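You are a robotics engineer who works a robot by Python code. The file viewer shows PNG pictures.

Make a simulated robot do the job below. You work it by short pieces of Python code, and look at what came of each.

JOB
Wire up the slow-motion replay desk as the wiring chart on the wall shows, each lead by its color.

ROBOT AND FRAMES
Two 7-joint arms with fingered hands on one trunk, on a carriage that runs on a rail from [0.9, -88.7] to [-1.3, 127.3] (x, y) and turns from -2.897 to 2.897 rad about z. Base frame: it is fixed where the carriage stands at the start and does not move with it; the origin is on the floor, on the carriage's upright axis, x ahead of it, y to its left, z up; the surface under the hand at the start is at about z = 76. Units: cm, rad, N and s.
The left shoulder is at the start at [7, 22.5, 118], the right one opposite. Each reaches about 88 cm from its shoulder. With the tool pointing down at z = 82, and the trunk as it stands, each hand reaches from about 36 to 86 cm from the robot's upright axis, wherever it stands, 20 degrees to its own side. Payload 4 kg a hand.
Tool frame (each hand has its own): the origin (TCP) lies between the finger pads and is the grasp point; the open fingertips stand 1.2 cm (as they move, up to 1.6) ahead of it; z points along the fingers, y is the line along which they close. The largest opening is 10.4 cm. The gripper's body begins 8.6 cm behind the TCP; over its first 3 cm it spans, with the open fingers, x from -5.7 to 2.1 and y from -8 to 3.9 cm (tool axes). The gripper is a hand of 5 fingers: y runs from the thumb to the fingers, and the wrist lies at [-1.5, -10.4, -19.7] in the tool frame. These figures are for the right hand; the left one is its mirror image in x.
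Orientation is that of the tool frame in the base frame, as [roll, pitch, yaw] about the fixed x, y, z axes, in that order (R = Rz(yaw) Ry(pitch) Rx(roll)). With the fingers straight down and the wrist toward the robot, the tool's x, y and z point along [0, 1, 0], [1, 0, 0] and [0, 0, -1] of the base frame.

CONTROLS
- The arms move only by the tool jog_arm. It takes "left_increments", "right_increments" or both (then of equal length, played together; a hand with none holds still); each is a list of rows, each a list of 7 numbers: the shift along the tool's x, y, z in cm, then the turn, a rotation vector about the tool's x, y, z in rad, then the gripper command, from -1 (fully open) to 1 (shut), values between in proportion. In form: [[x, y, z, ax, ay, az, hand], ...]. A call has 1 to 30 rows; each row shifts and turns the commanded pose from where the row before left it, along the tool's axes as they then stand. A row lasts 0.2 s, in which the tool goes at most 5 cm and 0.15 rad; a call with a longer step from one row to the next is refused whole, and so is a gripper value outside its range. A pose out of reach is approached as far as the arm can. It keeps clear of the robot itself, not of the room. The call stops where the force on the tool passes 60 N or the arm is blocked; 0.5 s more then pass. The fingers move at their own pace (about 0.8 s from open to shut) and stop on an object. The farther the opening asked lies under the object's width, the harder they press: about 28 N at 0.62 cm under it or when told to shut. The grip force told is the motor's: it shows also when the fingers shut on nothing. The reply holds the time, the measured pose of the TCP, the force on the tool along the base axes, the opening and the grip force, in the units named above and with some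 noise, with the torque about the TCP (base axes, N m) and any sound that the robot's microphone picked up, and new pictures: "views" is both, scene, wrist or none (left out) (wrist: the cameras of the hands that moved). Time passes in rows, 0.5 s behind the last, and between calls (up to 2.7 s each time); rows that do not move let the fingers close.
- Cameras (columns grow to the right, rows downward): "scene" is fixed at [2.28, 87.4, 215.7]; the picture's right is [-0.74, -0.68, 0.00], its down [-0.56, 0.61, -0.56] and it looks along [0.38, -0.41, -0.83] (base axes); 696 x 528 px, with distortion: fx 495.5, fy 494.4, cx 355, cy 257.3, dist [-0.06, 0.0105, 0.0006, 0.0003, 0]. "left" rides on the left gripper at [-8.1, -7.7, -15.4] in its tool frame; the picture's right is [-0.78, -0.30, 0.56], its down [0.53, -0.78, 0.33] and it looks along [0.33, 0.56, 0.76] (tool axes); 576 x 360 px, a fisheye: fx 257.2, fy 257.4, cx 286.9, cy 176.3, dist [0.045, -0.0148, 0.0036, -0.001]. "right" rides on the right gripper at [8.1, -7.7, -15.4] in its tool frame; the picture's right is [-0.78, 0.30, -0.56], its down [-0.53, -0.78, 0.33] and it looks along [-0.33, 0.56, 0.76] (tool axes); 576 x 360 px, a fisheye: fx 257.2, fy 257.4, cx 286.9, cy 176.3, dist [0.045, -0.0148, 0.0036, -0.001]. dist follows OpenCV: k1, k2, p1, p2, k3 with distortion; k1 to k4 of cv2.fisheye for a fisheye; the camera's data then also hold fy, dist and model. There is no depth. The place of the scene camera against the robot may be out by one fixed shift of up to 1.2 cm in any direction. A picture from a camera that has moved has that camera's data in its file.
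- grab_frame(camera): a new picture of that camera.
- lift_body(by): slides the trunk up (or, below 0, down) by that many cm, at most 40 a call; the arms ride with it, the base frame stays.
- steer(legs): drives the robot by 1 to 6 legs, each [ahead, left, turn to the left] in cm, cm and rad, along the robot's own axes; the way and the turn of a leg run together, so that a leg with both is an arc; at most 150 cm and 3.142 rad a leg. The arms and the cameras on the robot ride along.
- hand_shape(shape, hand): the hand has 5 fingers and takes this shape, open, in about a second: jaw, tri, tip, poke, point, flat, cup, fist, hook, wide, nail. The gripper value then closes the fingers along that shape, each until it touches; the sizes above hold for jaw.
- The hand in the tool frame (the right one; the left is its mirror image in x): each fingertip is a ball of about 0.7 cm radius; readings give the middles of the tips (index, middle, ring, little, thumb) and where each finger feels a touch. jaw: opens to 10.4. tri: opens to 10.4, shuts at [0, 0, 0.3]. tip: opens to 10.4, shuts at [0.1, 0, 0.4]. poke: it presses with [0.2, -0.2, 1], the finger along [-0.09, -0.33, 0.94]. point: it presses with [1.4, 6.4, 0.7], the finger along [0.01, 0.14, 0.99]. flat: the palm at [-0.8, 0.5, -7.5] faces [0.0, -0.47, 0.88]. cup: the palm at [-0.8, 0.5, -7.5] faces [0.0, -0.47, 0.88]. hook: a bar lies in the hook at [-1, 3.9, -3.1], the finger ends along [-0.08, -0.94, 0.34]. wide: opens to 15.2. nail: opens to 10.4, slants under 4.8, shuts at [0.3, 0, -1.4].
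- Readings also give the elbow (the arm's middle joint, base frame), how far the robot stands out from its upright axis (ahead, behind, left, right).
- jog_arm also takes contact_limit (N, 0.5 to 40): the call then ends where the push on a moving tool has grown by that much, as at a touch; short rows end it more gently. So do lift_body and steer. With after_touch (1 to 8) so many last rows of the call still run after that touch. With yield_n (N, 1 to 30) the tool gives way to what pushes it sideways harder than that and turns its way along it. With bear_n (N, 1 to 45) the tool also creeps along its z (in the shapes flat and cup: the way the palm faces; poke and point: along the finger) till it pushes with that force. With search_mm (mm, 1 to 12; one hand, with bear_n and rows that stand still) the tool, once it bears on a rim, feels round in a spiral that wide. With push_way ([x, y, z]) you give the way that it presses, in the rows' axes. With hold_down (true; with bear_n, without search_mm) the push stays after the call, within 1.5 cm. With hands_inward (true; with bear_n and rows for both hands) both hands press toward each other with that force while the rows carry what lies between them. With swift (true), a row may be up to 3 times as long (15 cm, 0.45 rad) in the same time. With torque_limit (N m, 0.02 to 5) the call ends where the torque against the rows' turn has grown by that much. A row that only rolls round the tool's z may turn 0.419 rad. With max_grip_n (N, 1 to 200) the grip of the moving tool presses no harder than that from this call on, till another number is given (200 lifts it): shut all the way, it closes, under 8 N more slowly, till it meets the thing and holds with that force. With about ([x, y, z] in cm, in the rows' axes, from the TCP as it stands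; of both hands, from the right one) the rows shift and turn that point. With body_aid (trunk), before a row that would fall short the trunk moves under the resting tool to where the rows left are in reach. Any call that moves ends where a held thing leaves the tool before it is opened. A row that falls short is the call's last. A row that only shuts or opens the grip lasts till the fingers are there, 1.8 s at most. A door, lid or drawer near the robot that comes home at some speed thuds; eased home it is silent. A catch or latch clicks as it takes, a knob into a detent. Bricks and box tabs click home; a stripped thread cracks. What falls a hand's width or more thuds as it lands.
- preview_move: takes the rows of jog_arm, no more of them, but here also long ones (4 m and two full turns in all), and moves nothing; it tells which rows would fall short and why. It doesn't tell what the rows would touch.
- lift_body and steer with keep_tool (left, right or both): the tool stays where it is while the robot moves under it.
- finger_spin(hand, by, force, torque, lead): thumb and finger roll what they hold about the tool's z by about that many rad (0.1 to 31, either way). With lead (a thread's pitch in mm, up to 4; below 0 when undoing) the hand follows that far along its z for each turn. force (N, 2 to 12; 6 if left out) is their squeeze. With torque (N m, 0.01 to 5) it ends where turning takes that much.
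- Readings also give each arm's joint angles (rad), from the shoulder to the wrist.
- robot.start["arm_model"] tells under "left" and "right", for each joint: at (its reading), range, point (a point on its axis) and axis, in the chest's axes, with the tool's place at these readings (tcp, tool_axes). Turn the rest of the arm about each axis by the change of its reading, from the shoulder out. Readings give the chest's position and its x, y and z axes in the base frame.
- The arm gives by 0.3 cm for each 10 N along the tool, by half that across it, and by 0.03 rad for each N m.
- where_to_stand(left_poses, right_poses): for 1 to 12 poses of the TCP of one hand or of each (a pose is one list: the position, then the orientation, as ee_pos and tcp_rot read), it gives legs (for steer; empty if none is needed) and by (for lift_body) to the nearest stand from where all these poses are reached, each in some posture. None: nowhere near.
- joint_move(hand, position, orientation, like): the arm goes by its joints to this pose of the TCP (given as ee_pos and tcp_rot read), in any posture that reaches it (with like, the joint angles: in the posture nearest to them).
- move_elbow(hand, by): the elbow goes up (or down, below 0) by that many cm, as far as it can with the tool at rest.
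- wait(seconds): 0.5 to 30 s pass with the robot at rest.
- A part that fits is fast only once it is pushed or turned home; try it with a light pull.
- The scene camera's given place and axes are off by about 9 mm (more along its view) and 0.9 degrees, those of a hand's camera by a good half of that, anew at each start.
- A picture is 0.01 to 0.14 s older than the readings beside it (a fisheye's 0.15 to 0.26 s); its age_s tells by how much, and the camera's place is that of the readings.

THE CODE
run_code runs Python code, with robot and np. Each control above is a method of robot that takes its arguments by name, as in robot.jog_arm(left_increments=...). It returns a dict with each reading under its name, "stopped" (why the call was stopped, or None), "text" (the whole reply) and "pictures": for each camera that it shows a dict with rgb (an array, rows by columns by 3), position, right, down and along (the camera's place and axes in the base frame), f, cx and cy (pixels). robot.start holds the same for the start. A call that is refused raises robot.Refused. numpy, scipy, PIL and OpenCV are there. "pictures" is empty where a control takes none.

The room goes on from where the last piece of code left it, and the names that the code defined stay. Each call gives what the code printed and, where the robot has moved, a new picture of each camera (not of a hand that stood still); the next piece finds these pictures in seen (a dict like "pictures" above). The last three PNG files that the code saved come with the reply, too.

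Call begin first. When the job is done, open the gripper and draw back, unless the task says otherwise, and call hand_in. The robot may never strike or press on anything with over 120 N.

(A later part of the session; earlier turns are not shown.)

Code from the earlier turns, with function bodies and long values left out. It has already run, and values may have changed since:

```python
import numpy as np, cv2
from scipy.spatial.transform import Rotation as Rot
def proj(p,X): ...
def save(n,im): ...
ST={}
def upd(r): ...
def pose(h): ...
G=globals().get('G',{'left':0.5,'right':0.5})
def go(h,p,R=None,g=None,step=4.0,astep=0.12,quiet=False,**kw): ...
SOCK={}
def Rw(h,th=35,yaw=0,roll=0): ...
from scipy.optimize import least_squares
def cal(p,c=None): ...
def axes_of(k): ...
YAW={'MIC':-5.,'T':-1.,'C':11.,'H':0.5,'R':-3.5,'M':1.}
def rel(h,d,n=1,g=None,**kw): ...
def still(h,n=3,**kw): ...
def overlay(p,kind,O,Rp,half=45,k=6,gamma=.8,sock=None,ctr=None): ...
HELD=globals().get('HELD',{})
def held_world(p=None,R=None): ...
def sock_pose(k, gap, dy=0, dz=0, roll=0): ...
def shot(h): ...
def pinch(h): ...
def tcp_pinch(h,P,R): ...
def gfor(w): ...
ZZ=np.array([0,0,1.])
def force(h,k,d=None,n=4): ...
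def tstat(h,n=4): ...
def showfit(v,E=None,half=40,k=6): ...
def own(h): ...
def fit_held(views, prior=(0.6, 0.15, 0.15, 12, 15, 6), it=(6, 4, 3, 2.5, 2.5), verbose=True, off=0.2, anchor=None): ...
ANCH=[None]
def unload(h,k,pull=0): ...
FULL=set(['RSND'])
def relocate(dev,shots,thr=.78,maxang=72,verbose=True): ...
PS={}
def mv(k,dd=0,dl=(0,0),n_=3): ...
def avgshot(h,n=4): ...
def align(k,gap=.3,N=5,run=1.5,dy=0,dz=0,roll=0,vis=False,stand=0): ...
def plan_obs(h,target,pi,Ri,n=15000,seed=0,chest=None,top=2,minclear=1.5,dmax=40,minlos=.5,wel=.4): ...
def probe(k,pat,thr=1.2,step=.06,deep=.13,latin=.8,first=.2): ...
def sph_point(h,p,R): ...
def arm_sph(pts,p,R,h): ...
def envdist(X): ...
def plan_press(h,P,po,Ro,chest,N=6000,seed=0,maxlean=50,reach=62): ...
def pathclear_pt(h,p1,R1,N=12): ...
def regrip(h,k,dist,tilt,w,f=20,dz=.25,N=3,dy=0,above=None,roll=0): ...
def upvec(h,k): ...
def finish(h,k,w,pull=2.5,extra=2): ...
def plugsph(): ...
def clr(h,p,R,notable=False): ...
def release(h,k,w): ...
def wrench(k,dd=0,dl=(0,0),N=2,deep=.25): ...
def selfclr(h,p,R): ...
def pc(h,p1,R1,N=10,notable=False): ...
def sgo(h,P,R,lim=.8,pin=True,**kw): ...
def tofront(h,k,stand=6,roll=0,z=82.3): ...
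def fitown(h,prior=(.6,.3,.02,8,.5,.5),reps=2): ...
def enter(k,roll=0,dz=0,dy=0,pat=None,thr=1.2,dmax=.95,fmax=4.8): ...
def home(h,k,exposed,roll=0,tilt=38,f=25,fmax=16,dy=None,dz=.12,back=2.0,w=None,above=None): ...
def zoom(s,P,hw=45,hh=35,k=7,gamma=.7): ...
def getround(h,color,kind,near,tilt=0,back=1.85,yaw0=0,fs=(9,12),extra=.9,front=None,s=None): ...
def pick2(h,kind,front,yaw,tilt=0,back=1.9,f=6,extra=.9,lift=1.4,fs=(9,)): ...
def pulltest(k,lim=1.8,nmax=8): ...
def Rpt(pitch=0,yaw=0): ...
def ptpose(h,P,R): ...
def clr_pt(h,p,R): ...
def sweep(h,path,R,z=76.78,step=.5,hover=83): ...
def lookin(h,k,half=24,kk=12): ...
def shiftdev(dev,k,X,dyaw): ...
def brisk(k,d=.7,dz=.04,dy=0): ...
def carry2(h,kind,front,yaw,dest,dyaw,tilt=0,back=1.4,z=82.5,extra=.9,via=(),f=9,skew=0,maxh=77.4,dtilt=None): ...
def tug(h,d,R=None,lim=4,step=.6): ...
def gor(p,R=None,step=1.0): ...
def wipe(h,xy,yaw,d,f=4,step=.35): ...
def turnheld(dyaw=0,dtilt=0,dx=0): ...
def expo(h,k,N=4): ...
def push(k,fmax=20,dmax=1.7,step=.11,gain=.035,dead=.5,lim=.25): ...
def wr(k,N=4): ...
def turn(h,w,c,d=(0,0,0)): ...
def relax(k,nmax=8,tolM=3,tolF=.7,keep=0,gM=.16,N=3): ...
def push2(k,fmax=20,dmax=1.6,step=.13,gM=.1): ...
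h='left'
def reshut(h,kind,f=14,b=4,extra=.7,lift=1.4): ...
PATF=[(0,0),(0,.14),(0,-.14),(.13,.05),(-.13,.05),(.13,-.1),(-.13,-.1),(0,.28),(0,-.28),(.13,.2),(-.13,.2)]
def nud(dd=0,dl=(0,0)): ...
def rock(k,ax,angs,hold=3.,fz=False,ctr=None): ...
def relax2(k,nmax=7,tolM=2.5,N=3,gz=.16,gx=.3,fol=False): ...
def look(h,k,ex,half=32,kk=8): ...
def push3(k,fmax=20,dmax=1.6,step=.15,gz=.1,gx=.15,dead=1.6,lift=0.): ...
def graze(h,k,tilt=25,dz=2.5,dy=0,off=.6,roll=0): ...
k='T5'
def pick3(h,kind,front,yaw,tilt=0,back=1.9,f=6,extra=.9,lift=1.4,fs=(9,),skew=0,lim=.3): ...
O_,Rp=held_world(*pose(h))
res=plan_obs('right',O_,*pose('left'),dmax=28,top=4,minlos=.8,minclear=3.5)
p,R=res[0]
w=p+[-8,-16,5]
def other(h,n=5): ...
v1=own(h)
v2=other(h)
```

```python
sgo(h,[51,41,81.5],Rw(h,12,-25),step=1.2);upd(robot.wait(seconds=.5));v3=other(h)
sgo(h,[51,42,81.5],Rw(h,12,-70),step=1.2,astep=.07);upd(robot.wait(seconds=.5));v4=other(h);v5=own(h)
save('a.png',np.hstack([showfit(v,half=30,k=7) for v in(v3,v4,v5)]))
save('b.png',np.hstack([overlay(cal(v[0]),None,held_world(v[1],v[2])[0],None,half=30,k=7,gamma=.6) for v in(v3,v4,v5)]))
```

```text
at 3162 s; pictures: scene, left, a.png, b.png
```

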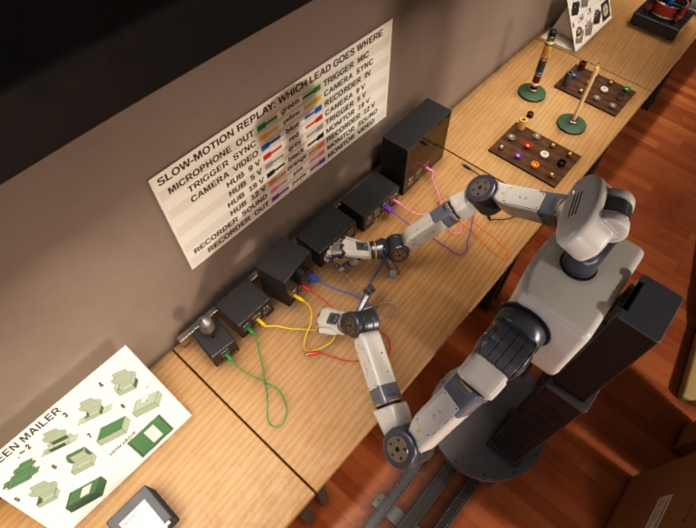

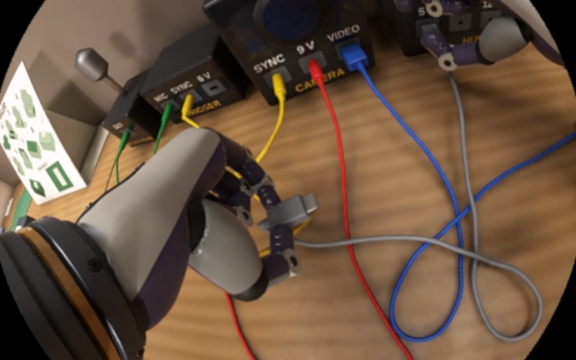

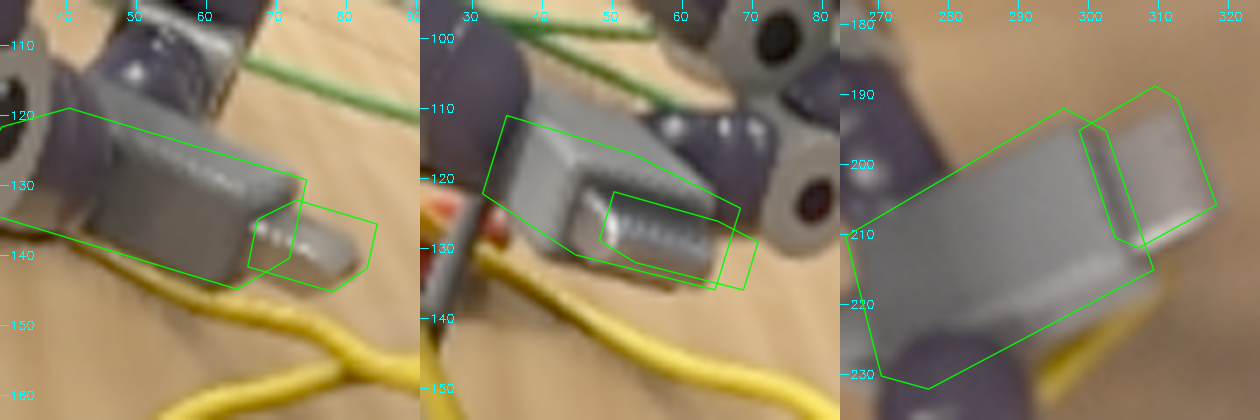

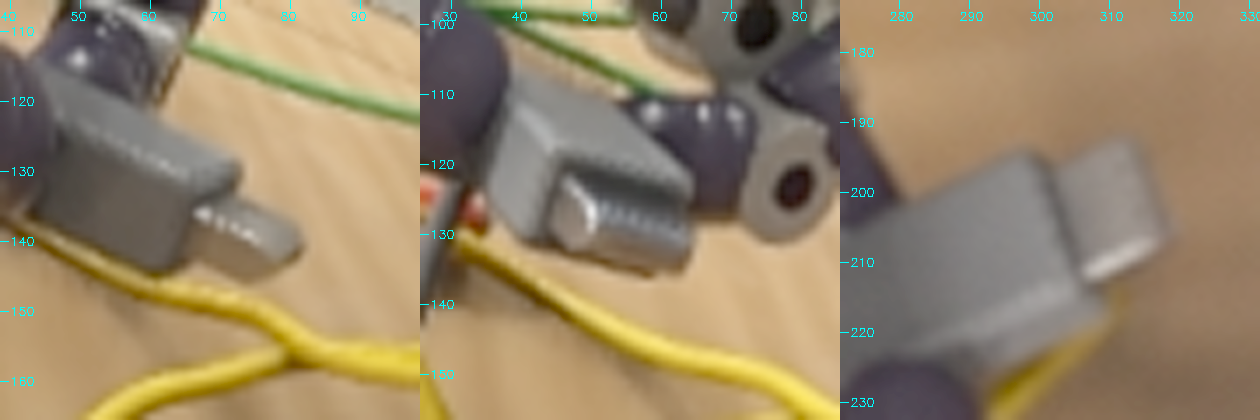

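```python
turnheld(0,9,0);HELD['O']=HELD['O']+[0.05,-.05,-.25];print(HELD)
for i in range(2):
    ANCH[0]=HELD['O']-HELD['R'][:,0]*((HELD['O']-pinch(h))@HELD['R'][:,0])
    E=fit_held([v5,v3,v4],prior=(.4,.2,.2,6,6,6),it=(5,4,3,2.5,2.5),off=.25)
print(HELD);save('a.png',np.hstack([showfit(v,e,half=30,k=7) for v,e in zip((v5,v3,v4),E)]))
```

```text
{'h': 'left', 'kind': 'usb', 'O': array([-2.43, -0.13, -0.98]), 'R': array([[-0.99, -0.05, -0.16],
       [-0.05,  1.  , -0.01],
       [ 0.16,  0.  , -0.99]]), 'on': True}
fit d [ 0.14 -0.14  0.03  3.54  4.23  4.7 ] n [(31, 48), (19, 34), (22, 15)] rms 0.79 O [-2.53 -0.14 -0.83] tilt 13.2 yaw 0.7 anch [ 2.32 -0.15  0.05] off [array([-0.24,  0.06,  0.21]), array([-0.5 , -0.02,  0.34])]
fit d [-0.   -0.02  0.07  2.83  8.08  1.78] n [(33, 50), (19, 33), (5, 23)] rms 0.82 O [-2.45 -0.02 -0.6 ] tilt 21.0 yaw 4.2 anch [ 2.33 -0.01  0.07] off [array([-0.24,  0.05,  0.36]), array([-0.15, -0.23,  0.05])]
{'h': 'left', 'kind': 'usb', 'O': array([-2.45, -0.02, -0.6 ]), 'R': array([[-0.93,  0.03, -0.36],
       [ 0.07,  0.99, -0.11],
       [ 0.36, -0.13, -0.92]]), 'on': True}
at 3162 s; pictures: a.png
```

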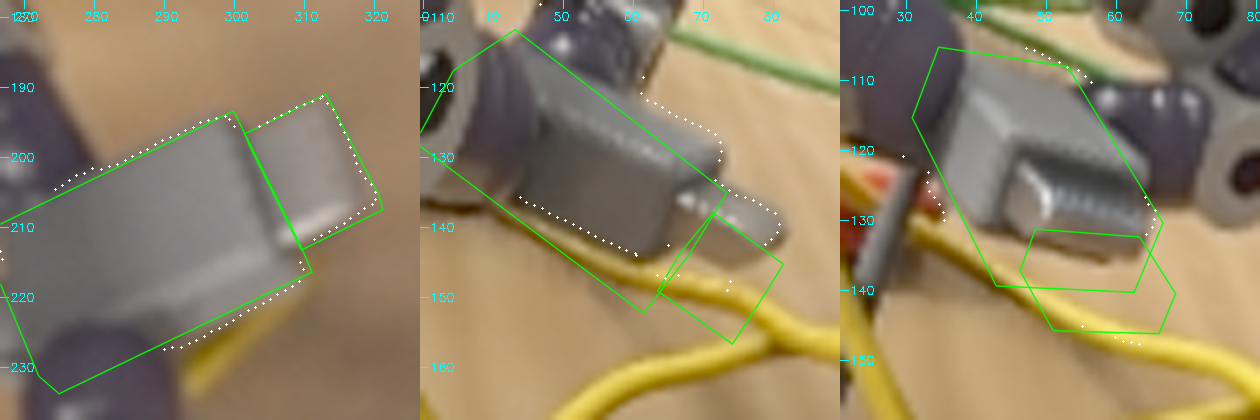

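```python
def fitpts(data,O0,R0,pr=(.4,10),off=.3):
    def un(x): return O0+x[:3],R0@Rot.from_rotvec(np.radians(x[3:6])).as_matrix()
    def res(x):
        O,Rh=un(x);out=[x[:3]/pr[0],x[3:6]/pr[1],x[6:9]/off]
        for j,(v,pts,lns) in enumerate(data):
            c=cal(v[0]);o=(x[6:9]+x[9+3*j:][:3]) if v[0]['cam']!=HELD['h'] else 0;out.append(x[9+3*j:][:3]/.07)
            W=lambda q:v[1]+v[2]@(O+Rh@np.array(q))+o
            for q,uv in pts: out.append((np.array(proj(c,W(q)))-uv)/.6)
            for (y,z),uvs in lns:
                a,b=np.array(proj(c,W((0,y,z)))),np.array(proj(c,W((-2,y,z))));t=(b-a)/np.linalg.norm(b-a)
                out.append([np.cross(t,np.array(u)-a)/.4 for u in uvs])
        return np.concatenate(out)
    s=least_squares(res,np.zeros(9+3*len(data)));O,Rh=un(s.x);print('rms',np.sqrt((s.fun**2).mean()).round(2),'off',s.x[6:9].round(2));HELD['O']=O;HELD['R']=Rh
    print('O',O.round(2),'tilt %.1f yaw %.1f roll %.1f'%(np.degrees(np.arcsin(Rh[2,0])),np.degrees(np.arcsin(Rh[1,0])),np.degrees(np.arcsin(-Rh[2,1]))));return s.x[6:9]
import warnings;warnings.filterwarnings('ignore')
a_,b_=.77,.37
D=[(v3,[((0,a_,b_),(72.5,129)),((0,-a_,b_),(66.3,132.3)),((0,-a_,-b_),(63,144.3)),((.88,.52,.12),(81.3,140)),((.85,-.55,-.19),(74,145.6))],[((-a_,b_),[(51,124),(64,130.7)]),((-a_,-b_),[(44,136),(60,144)]),((a_,b_),[(62,122.8),(72,127.8)])]),
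   (v4,[((0,-a_,b_),(45.3,118.5)),((0,a_,b_),(64.7,123.3)),((0,-a_,-b_),(43.3,131.5)),((.9,0,0),(57.3,130.6))],[((-a_,b_),[(38,111.3),(45,118.5)])]),
   (v5,[((0,a_,b_),(299,194.3)),((0,-a_,b_),(305.3,212.5)),((0,-a_,-b_),(309.3,217.5)),((.85,.55,.15),(312.3,192.3)),((.85,-.55,-.1),(319,206.5))],[((a_,b_),[(280,202.3),(297,194)]),((-a_,-b_),[(294,225.5),(308,218.5)])])]
R0=np.array([[-0.99,-0.05,-0.16],[-0.05,1.,-0.01],[0.16,0.,-0.99]]);u_,s_,v_=np.linalg.svd(R0)
of=fitpts(D,np.array([-2.43,-.13,-.98]),u_@v_)
save('a.png',np.hstack([showfit((v[0],v[1]+o,v[2]),half=30,k=7) for v,o in zip((v5,v3,v4),(0,of,of))]))
print(clr(h,*sock_pose(k,.3)),clr(h,*sock_pose(k,-.45)))
```

```text
rms 1.4 off [-0.13 -0.21 -0.18]
O [-2.65 -0.39 -1.35] tilt 9.1 yaw -1.1 roll 1.1
[(0.06, 'plug', 6), (0.81, 'C', 16)] [(-0.15, 'plug', 6), (0.17, 'C', 16)]
at 3162 s; pictures: a.png
```

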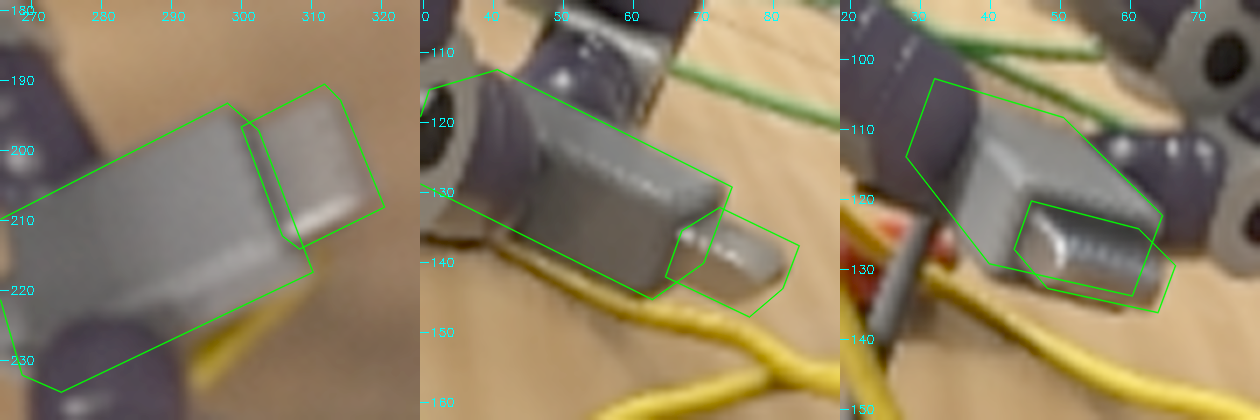

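```python
HELD['O']=np.array([-2.48,-.16,-.92])
p,R=pose('right');sgo('right',p+[-8,-16,6],R,pin=False,step=3);sgo('right',[50,-12,93],Rw('right',25,10))
VT=[v5[0]]
sgo(h,[54,47,83],Rw(h,12,-45),step=1.,astep=.07);upd(robot.wait(seconds=.5));VT.append(avgshot(h,3))
sgo(h,[57,51,83],Rw(h,12,-25),step=.8,astep=.07);upd(robot.wait(seconds=.5));VT.append(avgshot(h,3));tstat(h,1)
FULL.discard(k);relocate('T',VT);print(force(h,k,None,5)[0]);save('a.png',showfit(own(h),half=30,k=7));print(ST['right_joint angles'])
```

```text
right p=[ 50.26 -12.3   91.7 ] F=[ 0.4 -0.3 -0.8] w=2.22 gf=0.0 | left_touch: [[-0.34, 0.77, -1.29], -, -, -, [-0.33, -0.88, -1.39]] err 0.30 cm 0.008 rad
touch [-0.38  0.83 -1.39 -0.29 -0.89 -1.38] w,gf [ 1.11 13.  ] tips [-0.32  1.21 -1.4  -0.24 -1.39 -1.51] others []
T 3 obs, moved [ 0.28 -0.1   0.18] rms 0.31
{'TMIC': array([70.31, 60.83, 79.92]), 'TSYNC': array([70.23, 56.79, 79.91]), 'T5': array([70.06, 52.75, 80.  ])} yaw -1.7
[ 0.03 -0.21  0.18]
[0.991, 0.887, -1.29, 2.185, 0.478, -1.984, 2.62]
at 3174 s; pictures: scene, right, left, a.png
```

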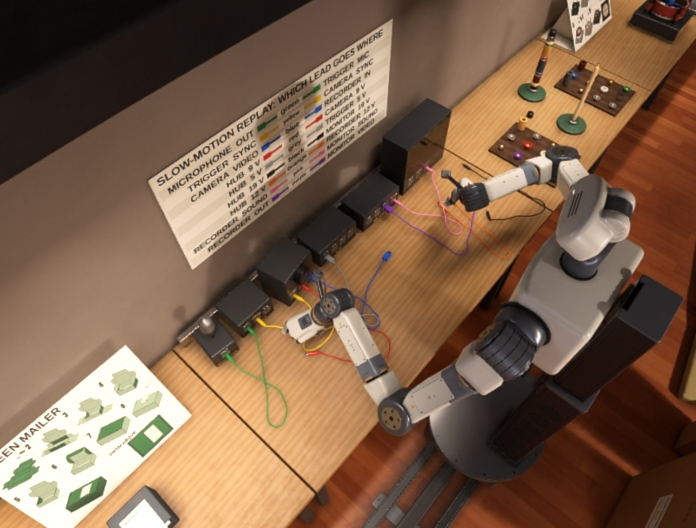

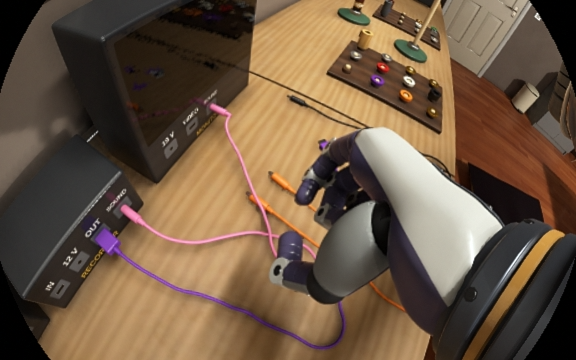

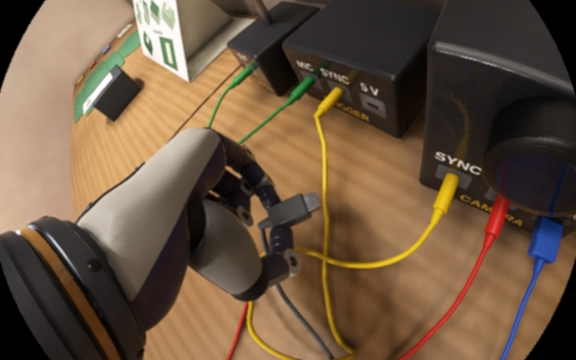

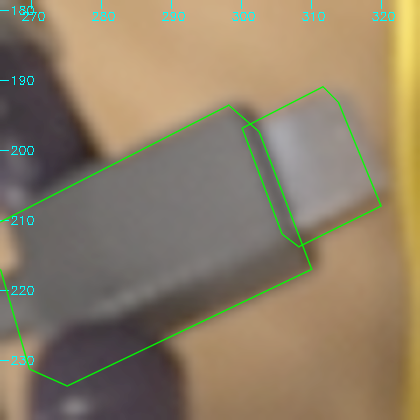

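```python
n,l=axes_of(k);p1,R1=sock_pose(k,3.);print(pc(h,p1+[0,0,1.5],R1))
sgo(h,p1+[0,0,1.5],R1,pin=False,step=.7,astep=.05,lim=.3);go(h,p1,R1,step=.5,quiet=True);upd(robot.wait(seconds=.5));tstat(h,2)
v6=own(h);save('a.png',np.hstack([showfit(v6,half=30,k=9),overlay(cal(v6[0]),None,held_world(v6[1],v6[2])[0],None,half=30,k=9,gamma=.6)]));print(force(h,k,None,6)[0])
```

```text
((2.51, 'plug', 6), 38.3)
touch [-0.36  0.76 -1.31 -0.29 -0.9  -1.37] w,gf [ 1.02 12.95] tips [-0.37  1.22 -1.24 -0.24 -1.39 -1.51] others []
[ 0.02  0.05 -0.02]
at 3180 s; pictures: scene, left, a.png
```

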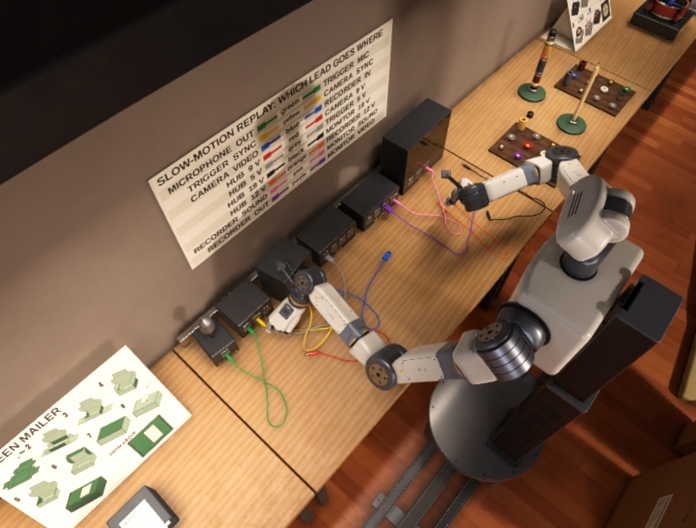

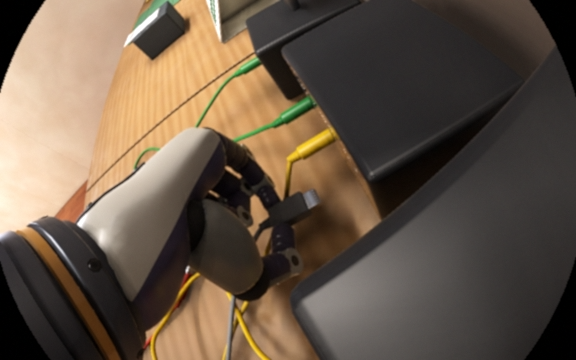

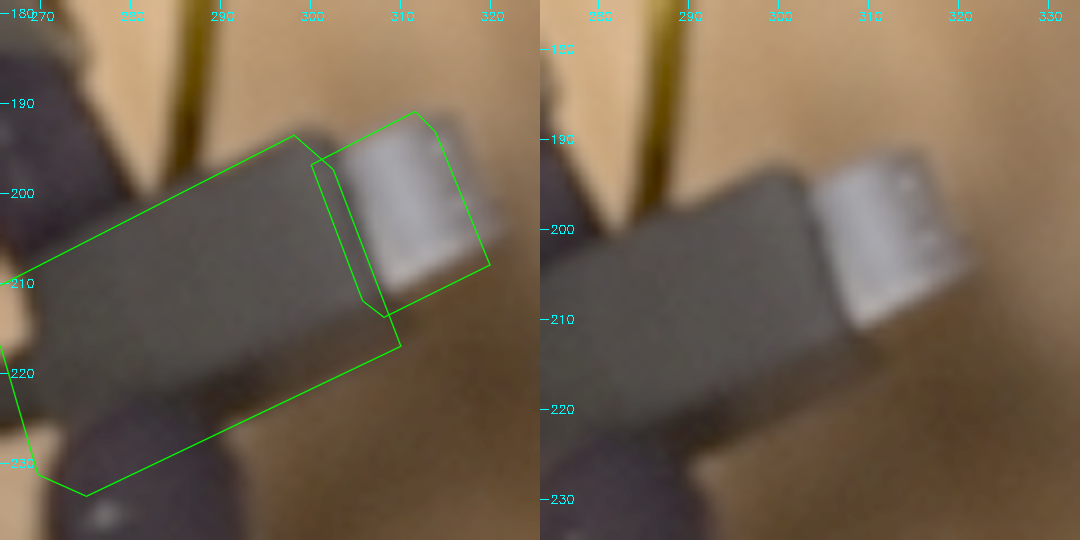

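```python
HELD['O']=HELD['O']+HELD['R'][:,0]*.2+[0,.03,0]
print(clr(h,*sock_pose(k,-.45)))
align(k,gap=.3,dz=0);PS.pop('ax',None);PS['F0']=mv(k,0,n_=5)*[0,1,1]
ok=probe(k,PATF[:7],thr=1.2);print(ok,PS['d'],PS['lat'],PS['face'])
tstat(h,2);save('a.png',showfit(own(h)))
```

```text
[(0.29, 'C', 16), (0.37, 'plug', 6)]
align err [-0.44 -0.06  0.01] sd [0.03 0.04 0.04]
[0. 0.] touch at -0.14 [-1.41 -0.2   0.46] 1.05
[0.   0.14] touch at 0.01 [-1.25  0.78 -0.74] 1.04
True 0.08171616483435973 [0.   0.14] -0.13828383516564025
touch [-0.4   0.79 -1.19 -0.27 -0.92 -1.38] w,gf [ 1.04 12.75] tips [-0.29  1.23 -1.37 -0.3  -1.39 -1.47] others []
at 3200 s; pictures: scene, left, a.png
```

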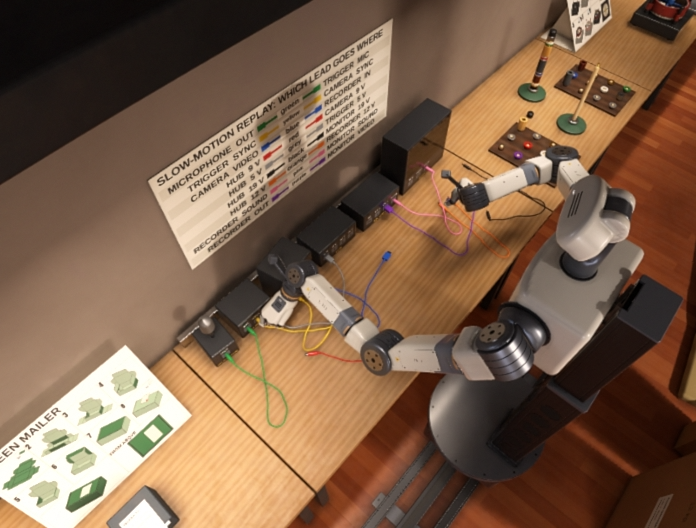

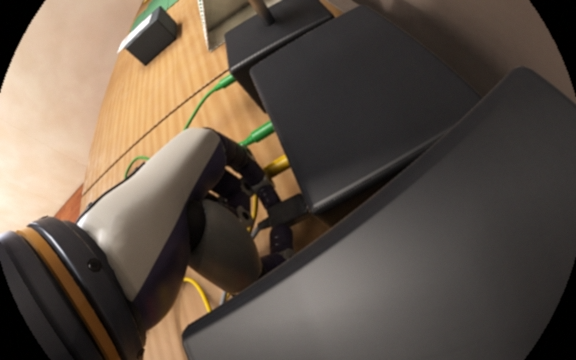

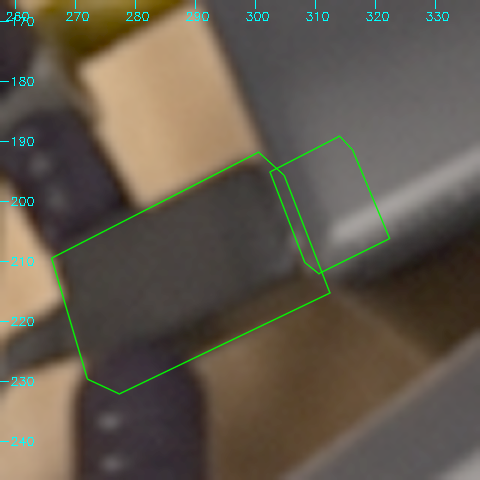

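```python
nud(0,(.05,-.04))
for i in range(6):
    nud(.06,(float(np.clip(PS['F'][1]*.04*(abs(PS['F'][1])>.5),-.05,.05)),0))
    if -PS['F'][0]>4: break
rock(k,'roll',[2.5,0,-2.5,0],hold=4.3);print(clr(h,*pose(h)));save('a.png',showfit(own(h)))
```

```text
d 0.08 dc -0.06 [0.05 0.1 ] F [-2.6 -0.4 -0. ] M [0.01, -0.01, 0.06] w 1.04
d 0.14 dc -0.01 [0.05 0.1 ] F [-2.8 -1.  -0.6] M [0.04, 0.02, 0.04] w 1.04
d 0.20 dc 0.00 [0.01 0.1 ] F [-3.6 -0.7 -0.6] M [0.01, 0.01, 0.02] w 1.04
d 0.26 dc -0.02 [-0.02  0.1 ] F [-5.  -1.1  0.3] M [0.09, -0.04, 0.05] w 1.04
roll 2.5 d 0.23 dc 0.00 [-0.06  0.1 ] [-4.2 -0.4 -0.7] [0.01, -0.04, 0.02]
roll 0 d 0.24 dc -0.04 [-0.06  0.1 ] [-4.9 -0.3  0.8] [0.04, -0.05, 0.08]
roll -2.5 d 0.21 dc 0.01 [-0.06  0.1 ] [-3.6 -1.7  1.7] [0.1, -0.03, 0.04]
roll 0 d 0.24 dc 0.07 [-0.11  0.1 ] [-3.2 -1.  -0.6] [-0.02, -0.01, 0.01]
[(0.44, 'C', 16), (0.49, 'plug', 6)]
at 3209 s; pictures: scene, a.png
```

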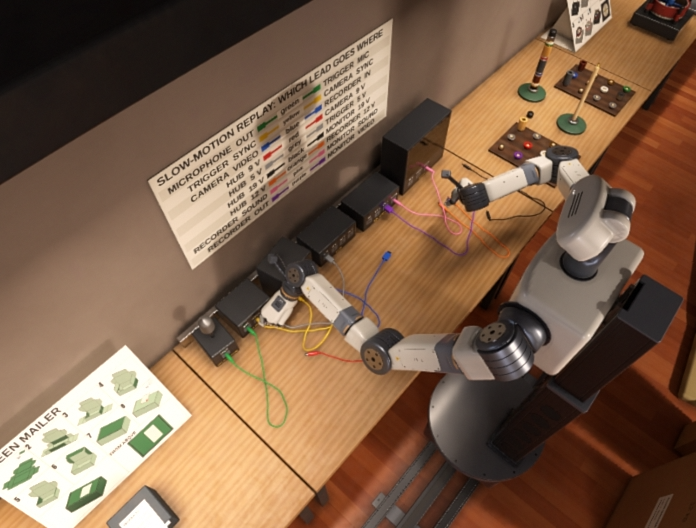

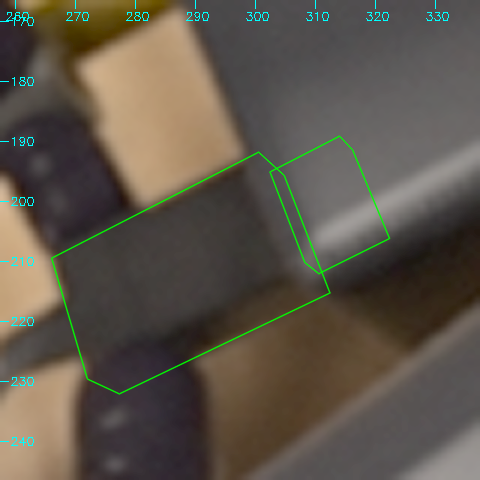

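```python
rock(k,'pitch',[-2,-4],hold=4.,ctr=1);print(clr(h,*pose(h)))
rock(k,'roll',[2.5,5,3],hold=4.5);print(clr(h,*pose(h)))
rock(k,'yaw',[2,0,-2,0],hold=4.5);print(clr(h,*pose(h)));save('a.png',showfit(own(h)));tstat(h,2)
```

```text
pitch -2 d 0.27 dc 0.06 [-0.15  0.1 ] [-3.8 -0.5 -0.8] [0.05, -0.01, 0.06]
pitch -4 d 0.28 dc 0.10 [-0.15  0.1 ] [-3.2 -0.5 -0.6] [0.07, -0.01, 0.02]
[(0.48, 'plug', 6), (0.95, 'C', 16)]
roll 2.5 d 0.33 dc 0.11 [-0.17  0.1 ] [-4.  -0.3 -1.2] [0.02, -0.02, 0.03]
roll 5 d 0.35 dc 0.12 [-0.17  0.1 ] [-4.3  0.2 -1.8] [-0.07, -0.08, -0.01]
roll 3 d 0.36 dc 0.13 [-0.17  0.1 ] [-4.2  0.1 -1.3] [0.01, -0.02, 0.02]
[(0.61, 'plug', 6), (0.73, 'C', 15)]
yaw 2 d 0.38 dc 0.16 [-0.17  0.1 ] [-3.9  0.6 -1.4] [-0.05, -0.03, 0.03]
yaw 0 d 0.40 dc 0.17 [-0.15  0.1 ] [-4.2  1.1 -1.8] [-0.02, 0.0, 0.03]
yaw -2 d 0.41 dc 0.11 [-0.1  0.1] [-5.4 -1.  -0.9] [0.05, -0.02, 0.07]
yaw 0 d 0.38 dc 0.17 [-0.14  0.1 ] [-3.7  0.5 -1.1] [-0.03, -0.03, 0.04]
[(0.67, 'plug', 6), (0.81, 'C', 4)]
touch [-0.38  0.82 -1.17 -0.32 -0.89 -1.52] w,gf [ 1.03 13.1 ] tips [-0.33  1.17 -1.35 -0.29 -1.57 -1.57] others []
at 3223 s; pictures: scene, left, a.png
```

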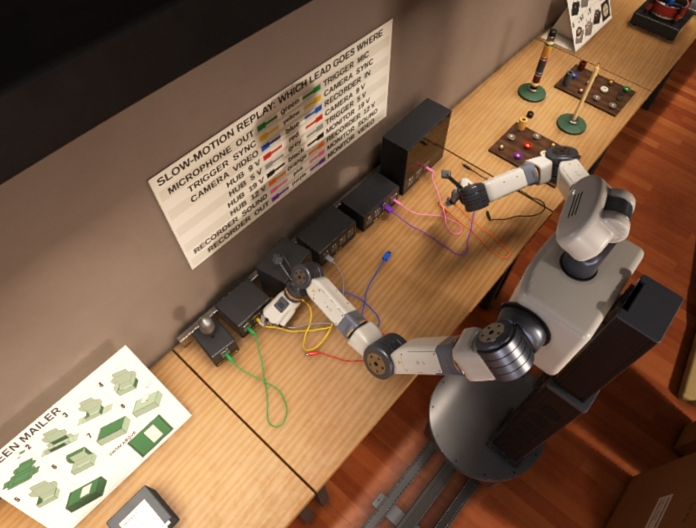

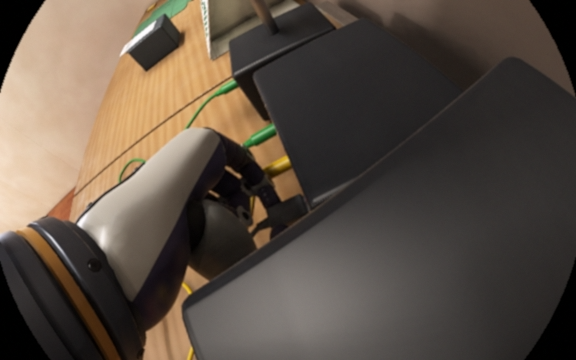

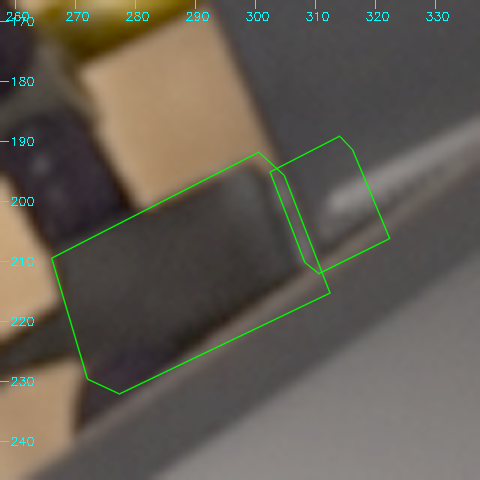

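```python
nud(0,(0,-.07));nud(0,(0,-.07))
for i in range(6):
    nud(.06,(float(np.clip(PS['F'][1]*.04*(abs(PS['F'][1])>.6),-.05,.05)),0))
    if -PS['F'][0]>5.8: break
rock(k,'roll',[-2,0,2,0],hold=5.5);print(clr(h,*pose(h)));save('a.png',showfit(own(h)));tstat(h,2)
```

```text
d 0.38 dc 0.14 [-0.14  0.03] F [-4.3  0.8 -1.3] M [-0.05, -0.02, 0.03] w 1.03
d 0.38 dc 0.22 [-0.14 -0.04] F [-2.8  0.5  0.1] M [0.01, -0.01, 0.05] w 1.03
d 0.44 dc 0.13 [-0.14 -0.04] F [-5.6  0.2  0.1] M [0.03, -0.08, 0.08] w 1.04
d 0.50 dc 0.09 [-0.14 -0.04] F [-7.4 -0.5 -0.1] M [0.03, -0.1, 0.07] w 1.04
roll -2 d 0.42 dc 0.16 [-0.16 -0.04] [-4.7 -0.5  0.9] [0.09, -0.03, 0.04]
roll 0 d 0.45 dc 0.22 [-0.18 -0.04] [-4.2  0.9 -0.6] [-0.02, -0.02, 0.07]
roll 2 d 0.51 dc 0.23 [-0.15 -0.04] [-4.9  0.3 -1.2] [-0.07, -0.05, 0.04]
roll 0 d 0.53 dc 0.21 [-0.15 -0.04] [-5.8  0.4 -0.2] [0.0, -0.04, 0.06]
[(0.51, 'plug', 6), (0.84, 'C', 15)]
touch [-0.38  0.65 -1.24 -0.29 -0.96 -1.52] w,gf [ 1.04 12.8 ] tips [-0.33  1.17 -1.35 -0.31 -1.58 -1.55] others []
at 3233 s; pictures: scene, a.png
```

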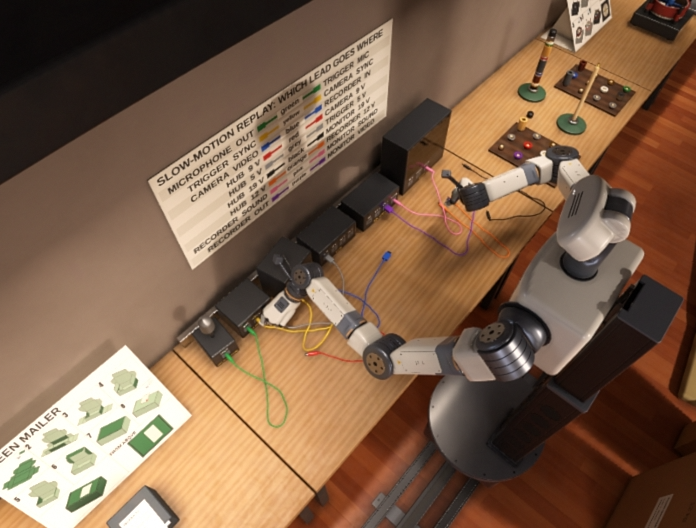

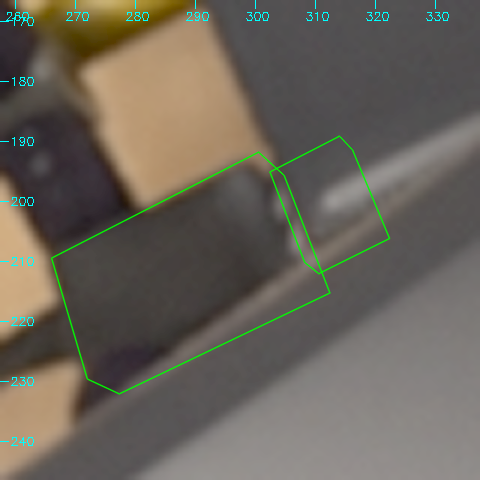

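```python
rock(k,'yaw',[1.5,3,3],hold=5.5);print(clr(h,*pose(h)))
rock(k,'roll',[-1.5,0,1.5,0],hold=6.)
for i in range(7):
    nud(-.07)
    if PS['F'][0]>1.3: break
```

```text
yaw 1.5 d 0.52 dc 0.23 [-0.15 -0.04] [-5.1  0.2 -0.7] [-0.02, -0.04, -0.02]
yaw 3 d 0.53 dc 0.19 [-0.15 -0.04] [-6.2 -0.  -1.2] [-0.04, -0.06, -0.05]
yaw 3 d 0.50 dc 0.23 [-0.15 -0.04] [-4.9  0.5 -1. ] [-0.01, -0.06, -0.02]
[(0.28, 'C', 15), (0.63, 'plug', 6)]
roll -1.5 d 0.55 dc 0.20 [-0.15 -0.04] [-6.3  0.5 -0.8] [0.0, -0.07, 0.02]
roll 0 d 0.54 dc 0.26 [-0.15 -0.04] [-5.  -0.8 -0.2] [0.0, -0.06, 0.02]
roll 1.5 d 0.58 dc 0.21 [-0.18 -0.04] [-6.6 -0.3 -0.9] [-0.04, -0.06, 0.01]
roll 0 d 0.55 dc 0.18 [-0.18 -0.04] [-6.6  0.  -0.7] [-0.01, -0.06, 0.02]
d 0.48 dc 0.13 [-0.18 -0.04] F [-6.4 -0.  -0.4] M [0.0, -0.07, -0.03] w 1.07
d 0.41 dc 0.22 [-0.18 -0.04] F [-3.5 -0.2 -0.6] M [-0.01, -0.01, -0.03] w 1.07
d 0.34 dc 0.32 [-0.18 -0.04] F [-0.5  0.3 -0.9] M [0.05, -0.03, -0.02] w 1.07
d 0.27 dc 0.25 [-0.18 -0.04] F [-0.3 -0.4 -0.4] M [0.0, 0.01, 0.02] w 1.07
d 0.20 dc 0.36 [-0.18 -0.04] F [ 2.8  0.  -0.8] M [-0.04, 0.02, -0.01] w 1.06
at 3248 s; pictures: scene, left
```

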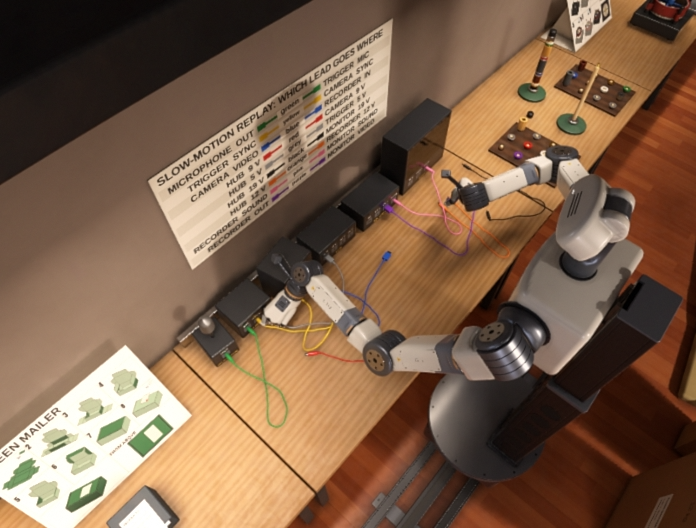

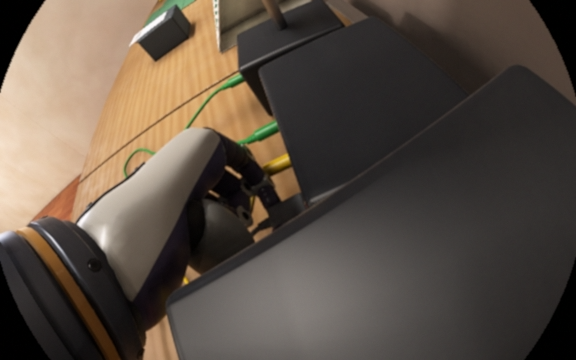

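```python
nud(.12);nud(.12);nud(.06);unload(h,k)
G[h]=gfor(2.2);still(h,n=4)
R=Rw(h,38,YAW['T']);go(h,tcp_pinch(h,SOCK[k]-n*3.2+[0,0,1.2],R),R,step=.4,astep=.05,quiet=True,contact_limit=5);upd(robot.wait(seconds=.5))
V=[avgshot(h,4)];Rp=np.array([n,l,ZZ]).T
R=Rw(h,35,-35,15);sgo(h,SOCK[k]-n*8+[0,0,3],R,step=1.5);upd(robot.wait(seconds=.5));V.append(avgshot(h,4))
save('a.png',np.vstack([np.hstack([overlay(cal(a),kd,SOCK[k]-n*.5,Rp if kd else None,sock=k if kd else None,half=30,k=8,gamma=.6,ctr=SOCK[k]-n*1.4) for a in V]) for kd in('usb',None)]))
```

```text
d 0.32 dc 0.36 [-0.18 -0.04] F [ 0.7  0.  -0.5] M [-0.03, 0.04, 0.01] w 1.06
d 0.44 dc 0.48 [-0.18 -0.04] F [ 0.6  0.2 -0.4] M [-0.04, 0.04, 0.02] w 1.06
d 0.50 dc 0.35 [-0.18 -0.04] F [-2.8 -0.2 -1.2] M [-0.03, 0.03, 0.0] w 1.06
force [-0.72  0.28 -0.3 ]
left p=[67.31 52.78 78.56] F=[-0.68 -1.3   0.29] w=2.10 gf=0.0 | left_touch: [[-0.58, 3.81, -1.42], -, -, -, -]
at 3260 s; pictures: scene, left, a.png
```

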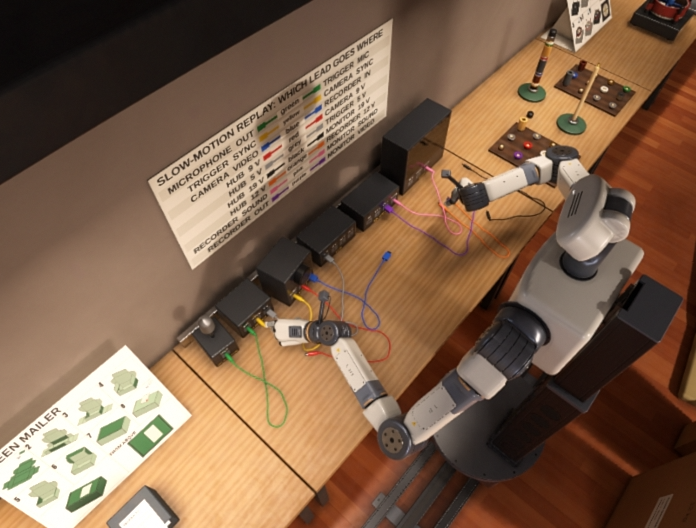

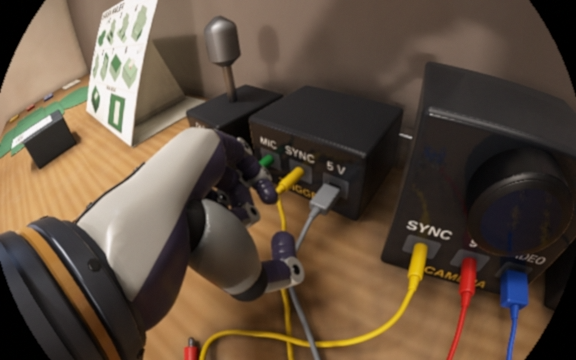

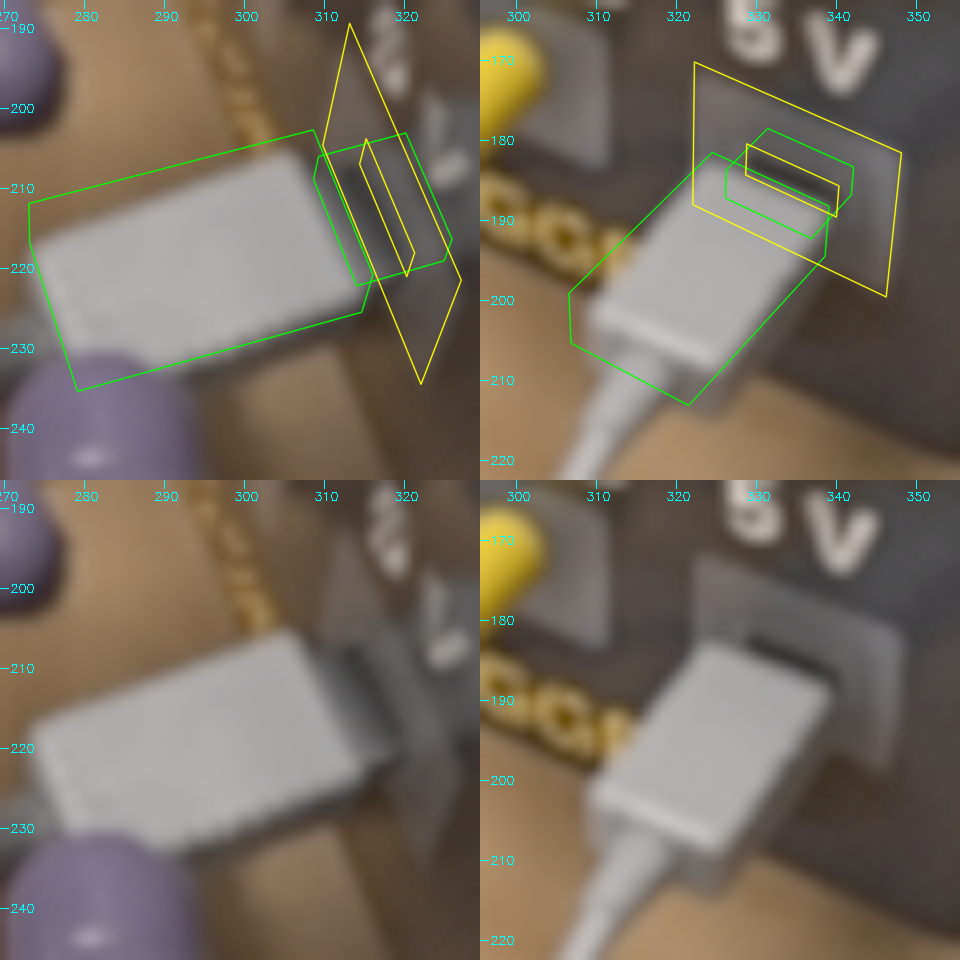

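```python
def triq(V,px,k):
    n,l=axes_of(k);C=[cal(a) for a in V];Q={}
    for nm,U in px.items():
        s_=least_squares(lambda X:np.ravel([np.array(proj(c,X))-u for c,u in zip(C,U)]),SOCK[k]-n);X=s_.x-SOCK[k];Q[nm]=np.array([X@n,X@l,X[2]]);print(nm,Q[nm].round(2),np.abs(s_.fun).max().round(1))
    return Q
Q=triq(V,{'fl':[(305.5,205.5),(324,182.7)],'fr':[(314.7,222.5),(339.3,188.3)],'rl':[(273.5,217),(309,201.5)],'slotL':[(314.5,207),(329,182)]},k)
R=Rw(h,38,YAW['T']);G[h]=gfor(2.3);sgo(h,SOCK[k]-n*4.2+[0,-.2,2.5],R,step=1.5,lim=.3)
PS.pop('ax',None);regrip(h,k,.6+2.15,38,2.3,f=40,dz=.1,dy=-.2,above=1.8);tstat(h,2);i1=look(h,k,.6);save('a.png',i1);F,M,c=wr(k);print(F,M)
```

```text
fl [-0.88  0.56  0.62] 0.4
fr [-0.72 -0.97  0.63] 0.3
rl [-3.38  0.44  0.36] 0.4
slotL [-0.14  0.47  0.2 ] 0.6
left p=[68.   52.8  78.85] F=[-2.77 -2.5   3.83] w=1.08 gf=28.5 | left_touch: [[-0.08, 0.73, -0.78], -, -, -, [0.05, -0.99, -0.96]]
touch [-0.07  0.7  -0.78 -0.03 -0.99 -1.07] w,gf [ 1.08 27.75] tips [-0.34  1.14 -1.33 -0.29 -1.39 -1.55] others []
[-2.82 -2.36  3.48] [14.37  0.5   4.34]
at 3272 s; pictures: scene, left, a.png
```

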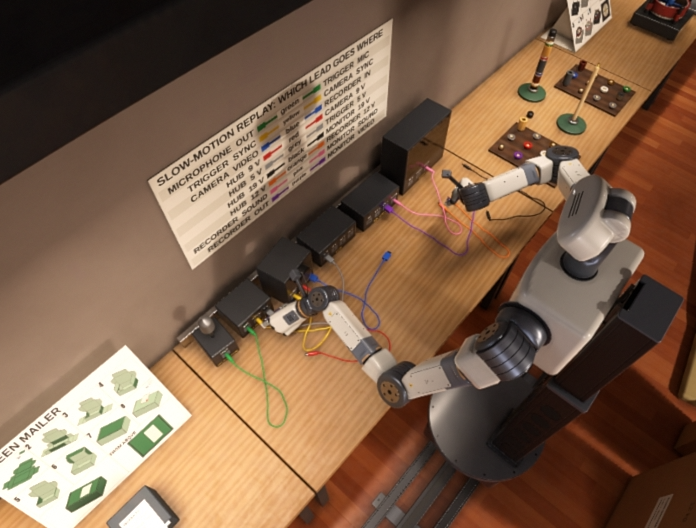

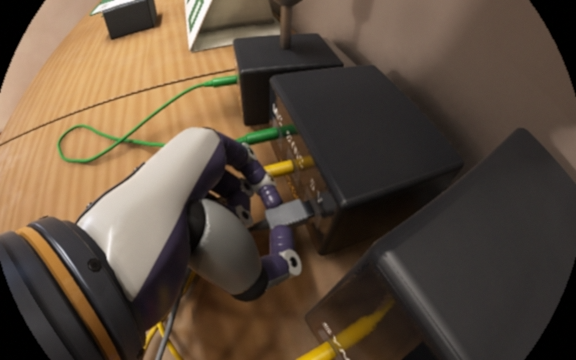

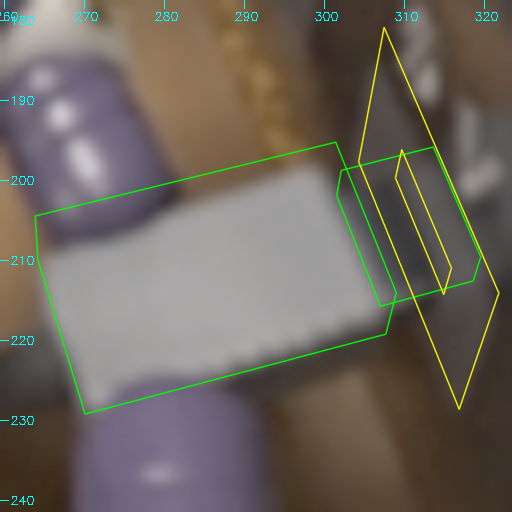

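```python
G[h]=gfor(2.1);rel(h,[0,-.05,.1],n=1,quiet=True);still(h,n=3,quiet=True)
shiftdev('T',k,SOCK[k]-l*.1-n*.05,0)
PS.pop('ax',None);regrip(h,k,.6+2.15,36,2.15,f=40,dz=.2,dy=-.1,roll=8);tstat(h,2);i1=look(h,k,.6);save('a.png',i1);F,M,c=wr(k);print(F,M)
```

```text
left p=[67.94 53.26 79.31] F=[-0.3  0.4  0. ] w=2.13 gf=0.1 err 0.46 cm 0.009 rad
left p=[67.89 52.9  78.78] F=[-1.51 -0.34  0.3 ] w=1.05 gf=28.3 | left_touch: [[-0.12, 0.77, -1.0], -, -, -, [0.0, -0.94, -0.9]]
touch [-0.08  0.8  -1.04 -0.02 -0.97 -0.93] w,gf [ 1.05 27.65] tips [-0.34  1.19 -1.32 -0.28 -1.55 -1.42] others []
[-2.59 -0.6  -0.06] [-4.74  1.91 -0.43]
at 3284 s; pictures: scene, left, a.png
```

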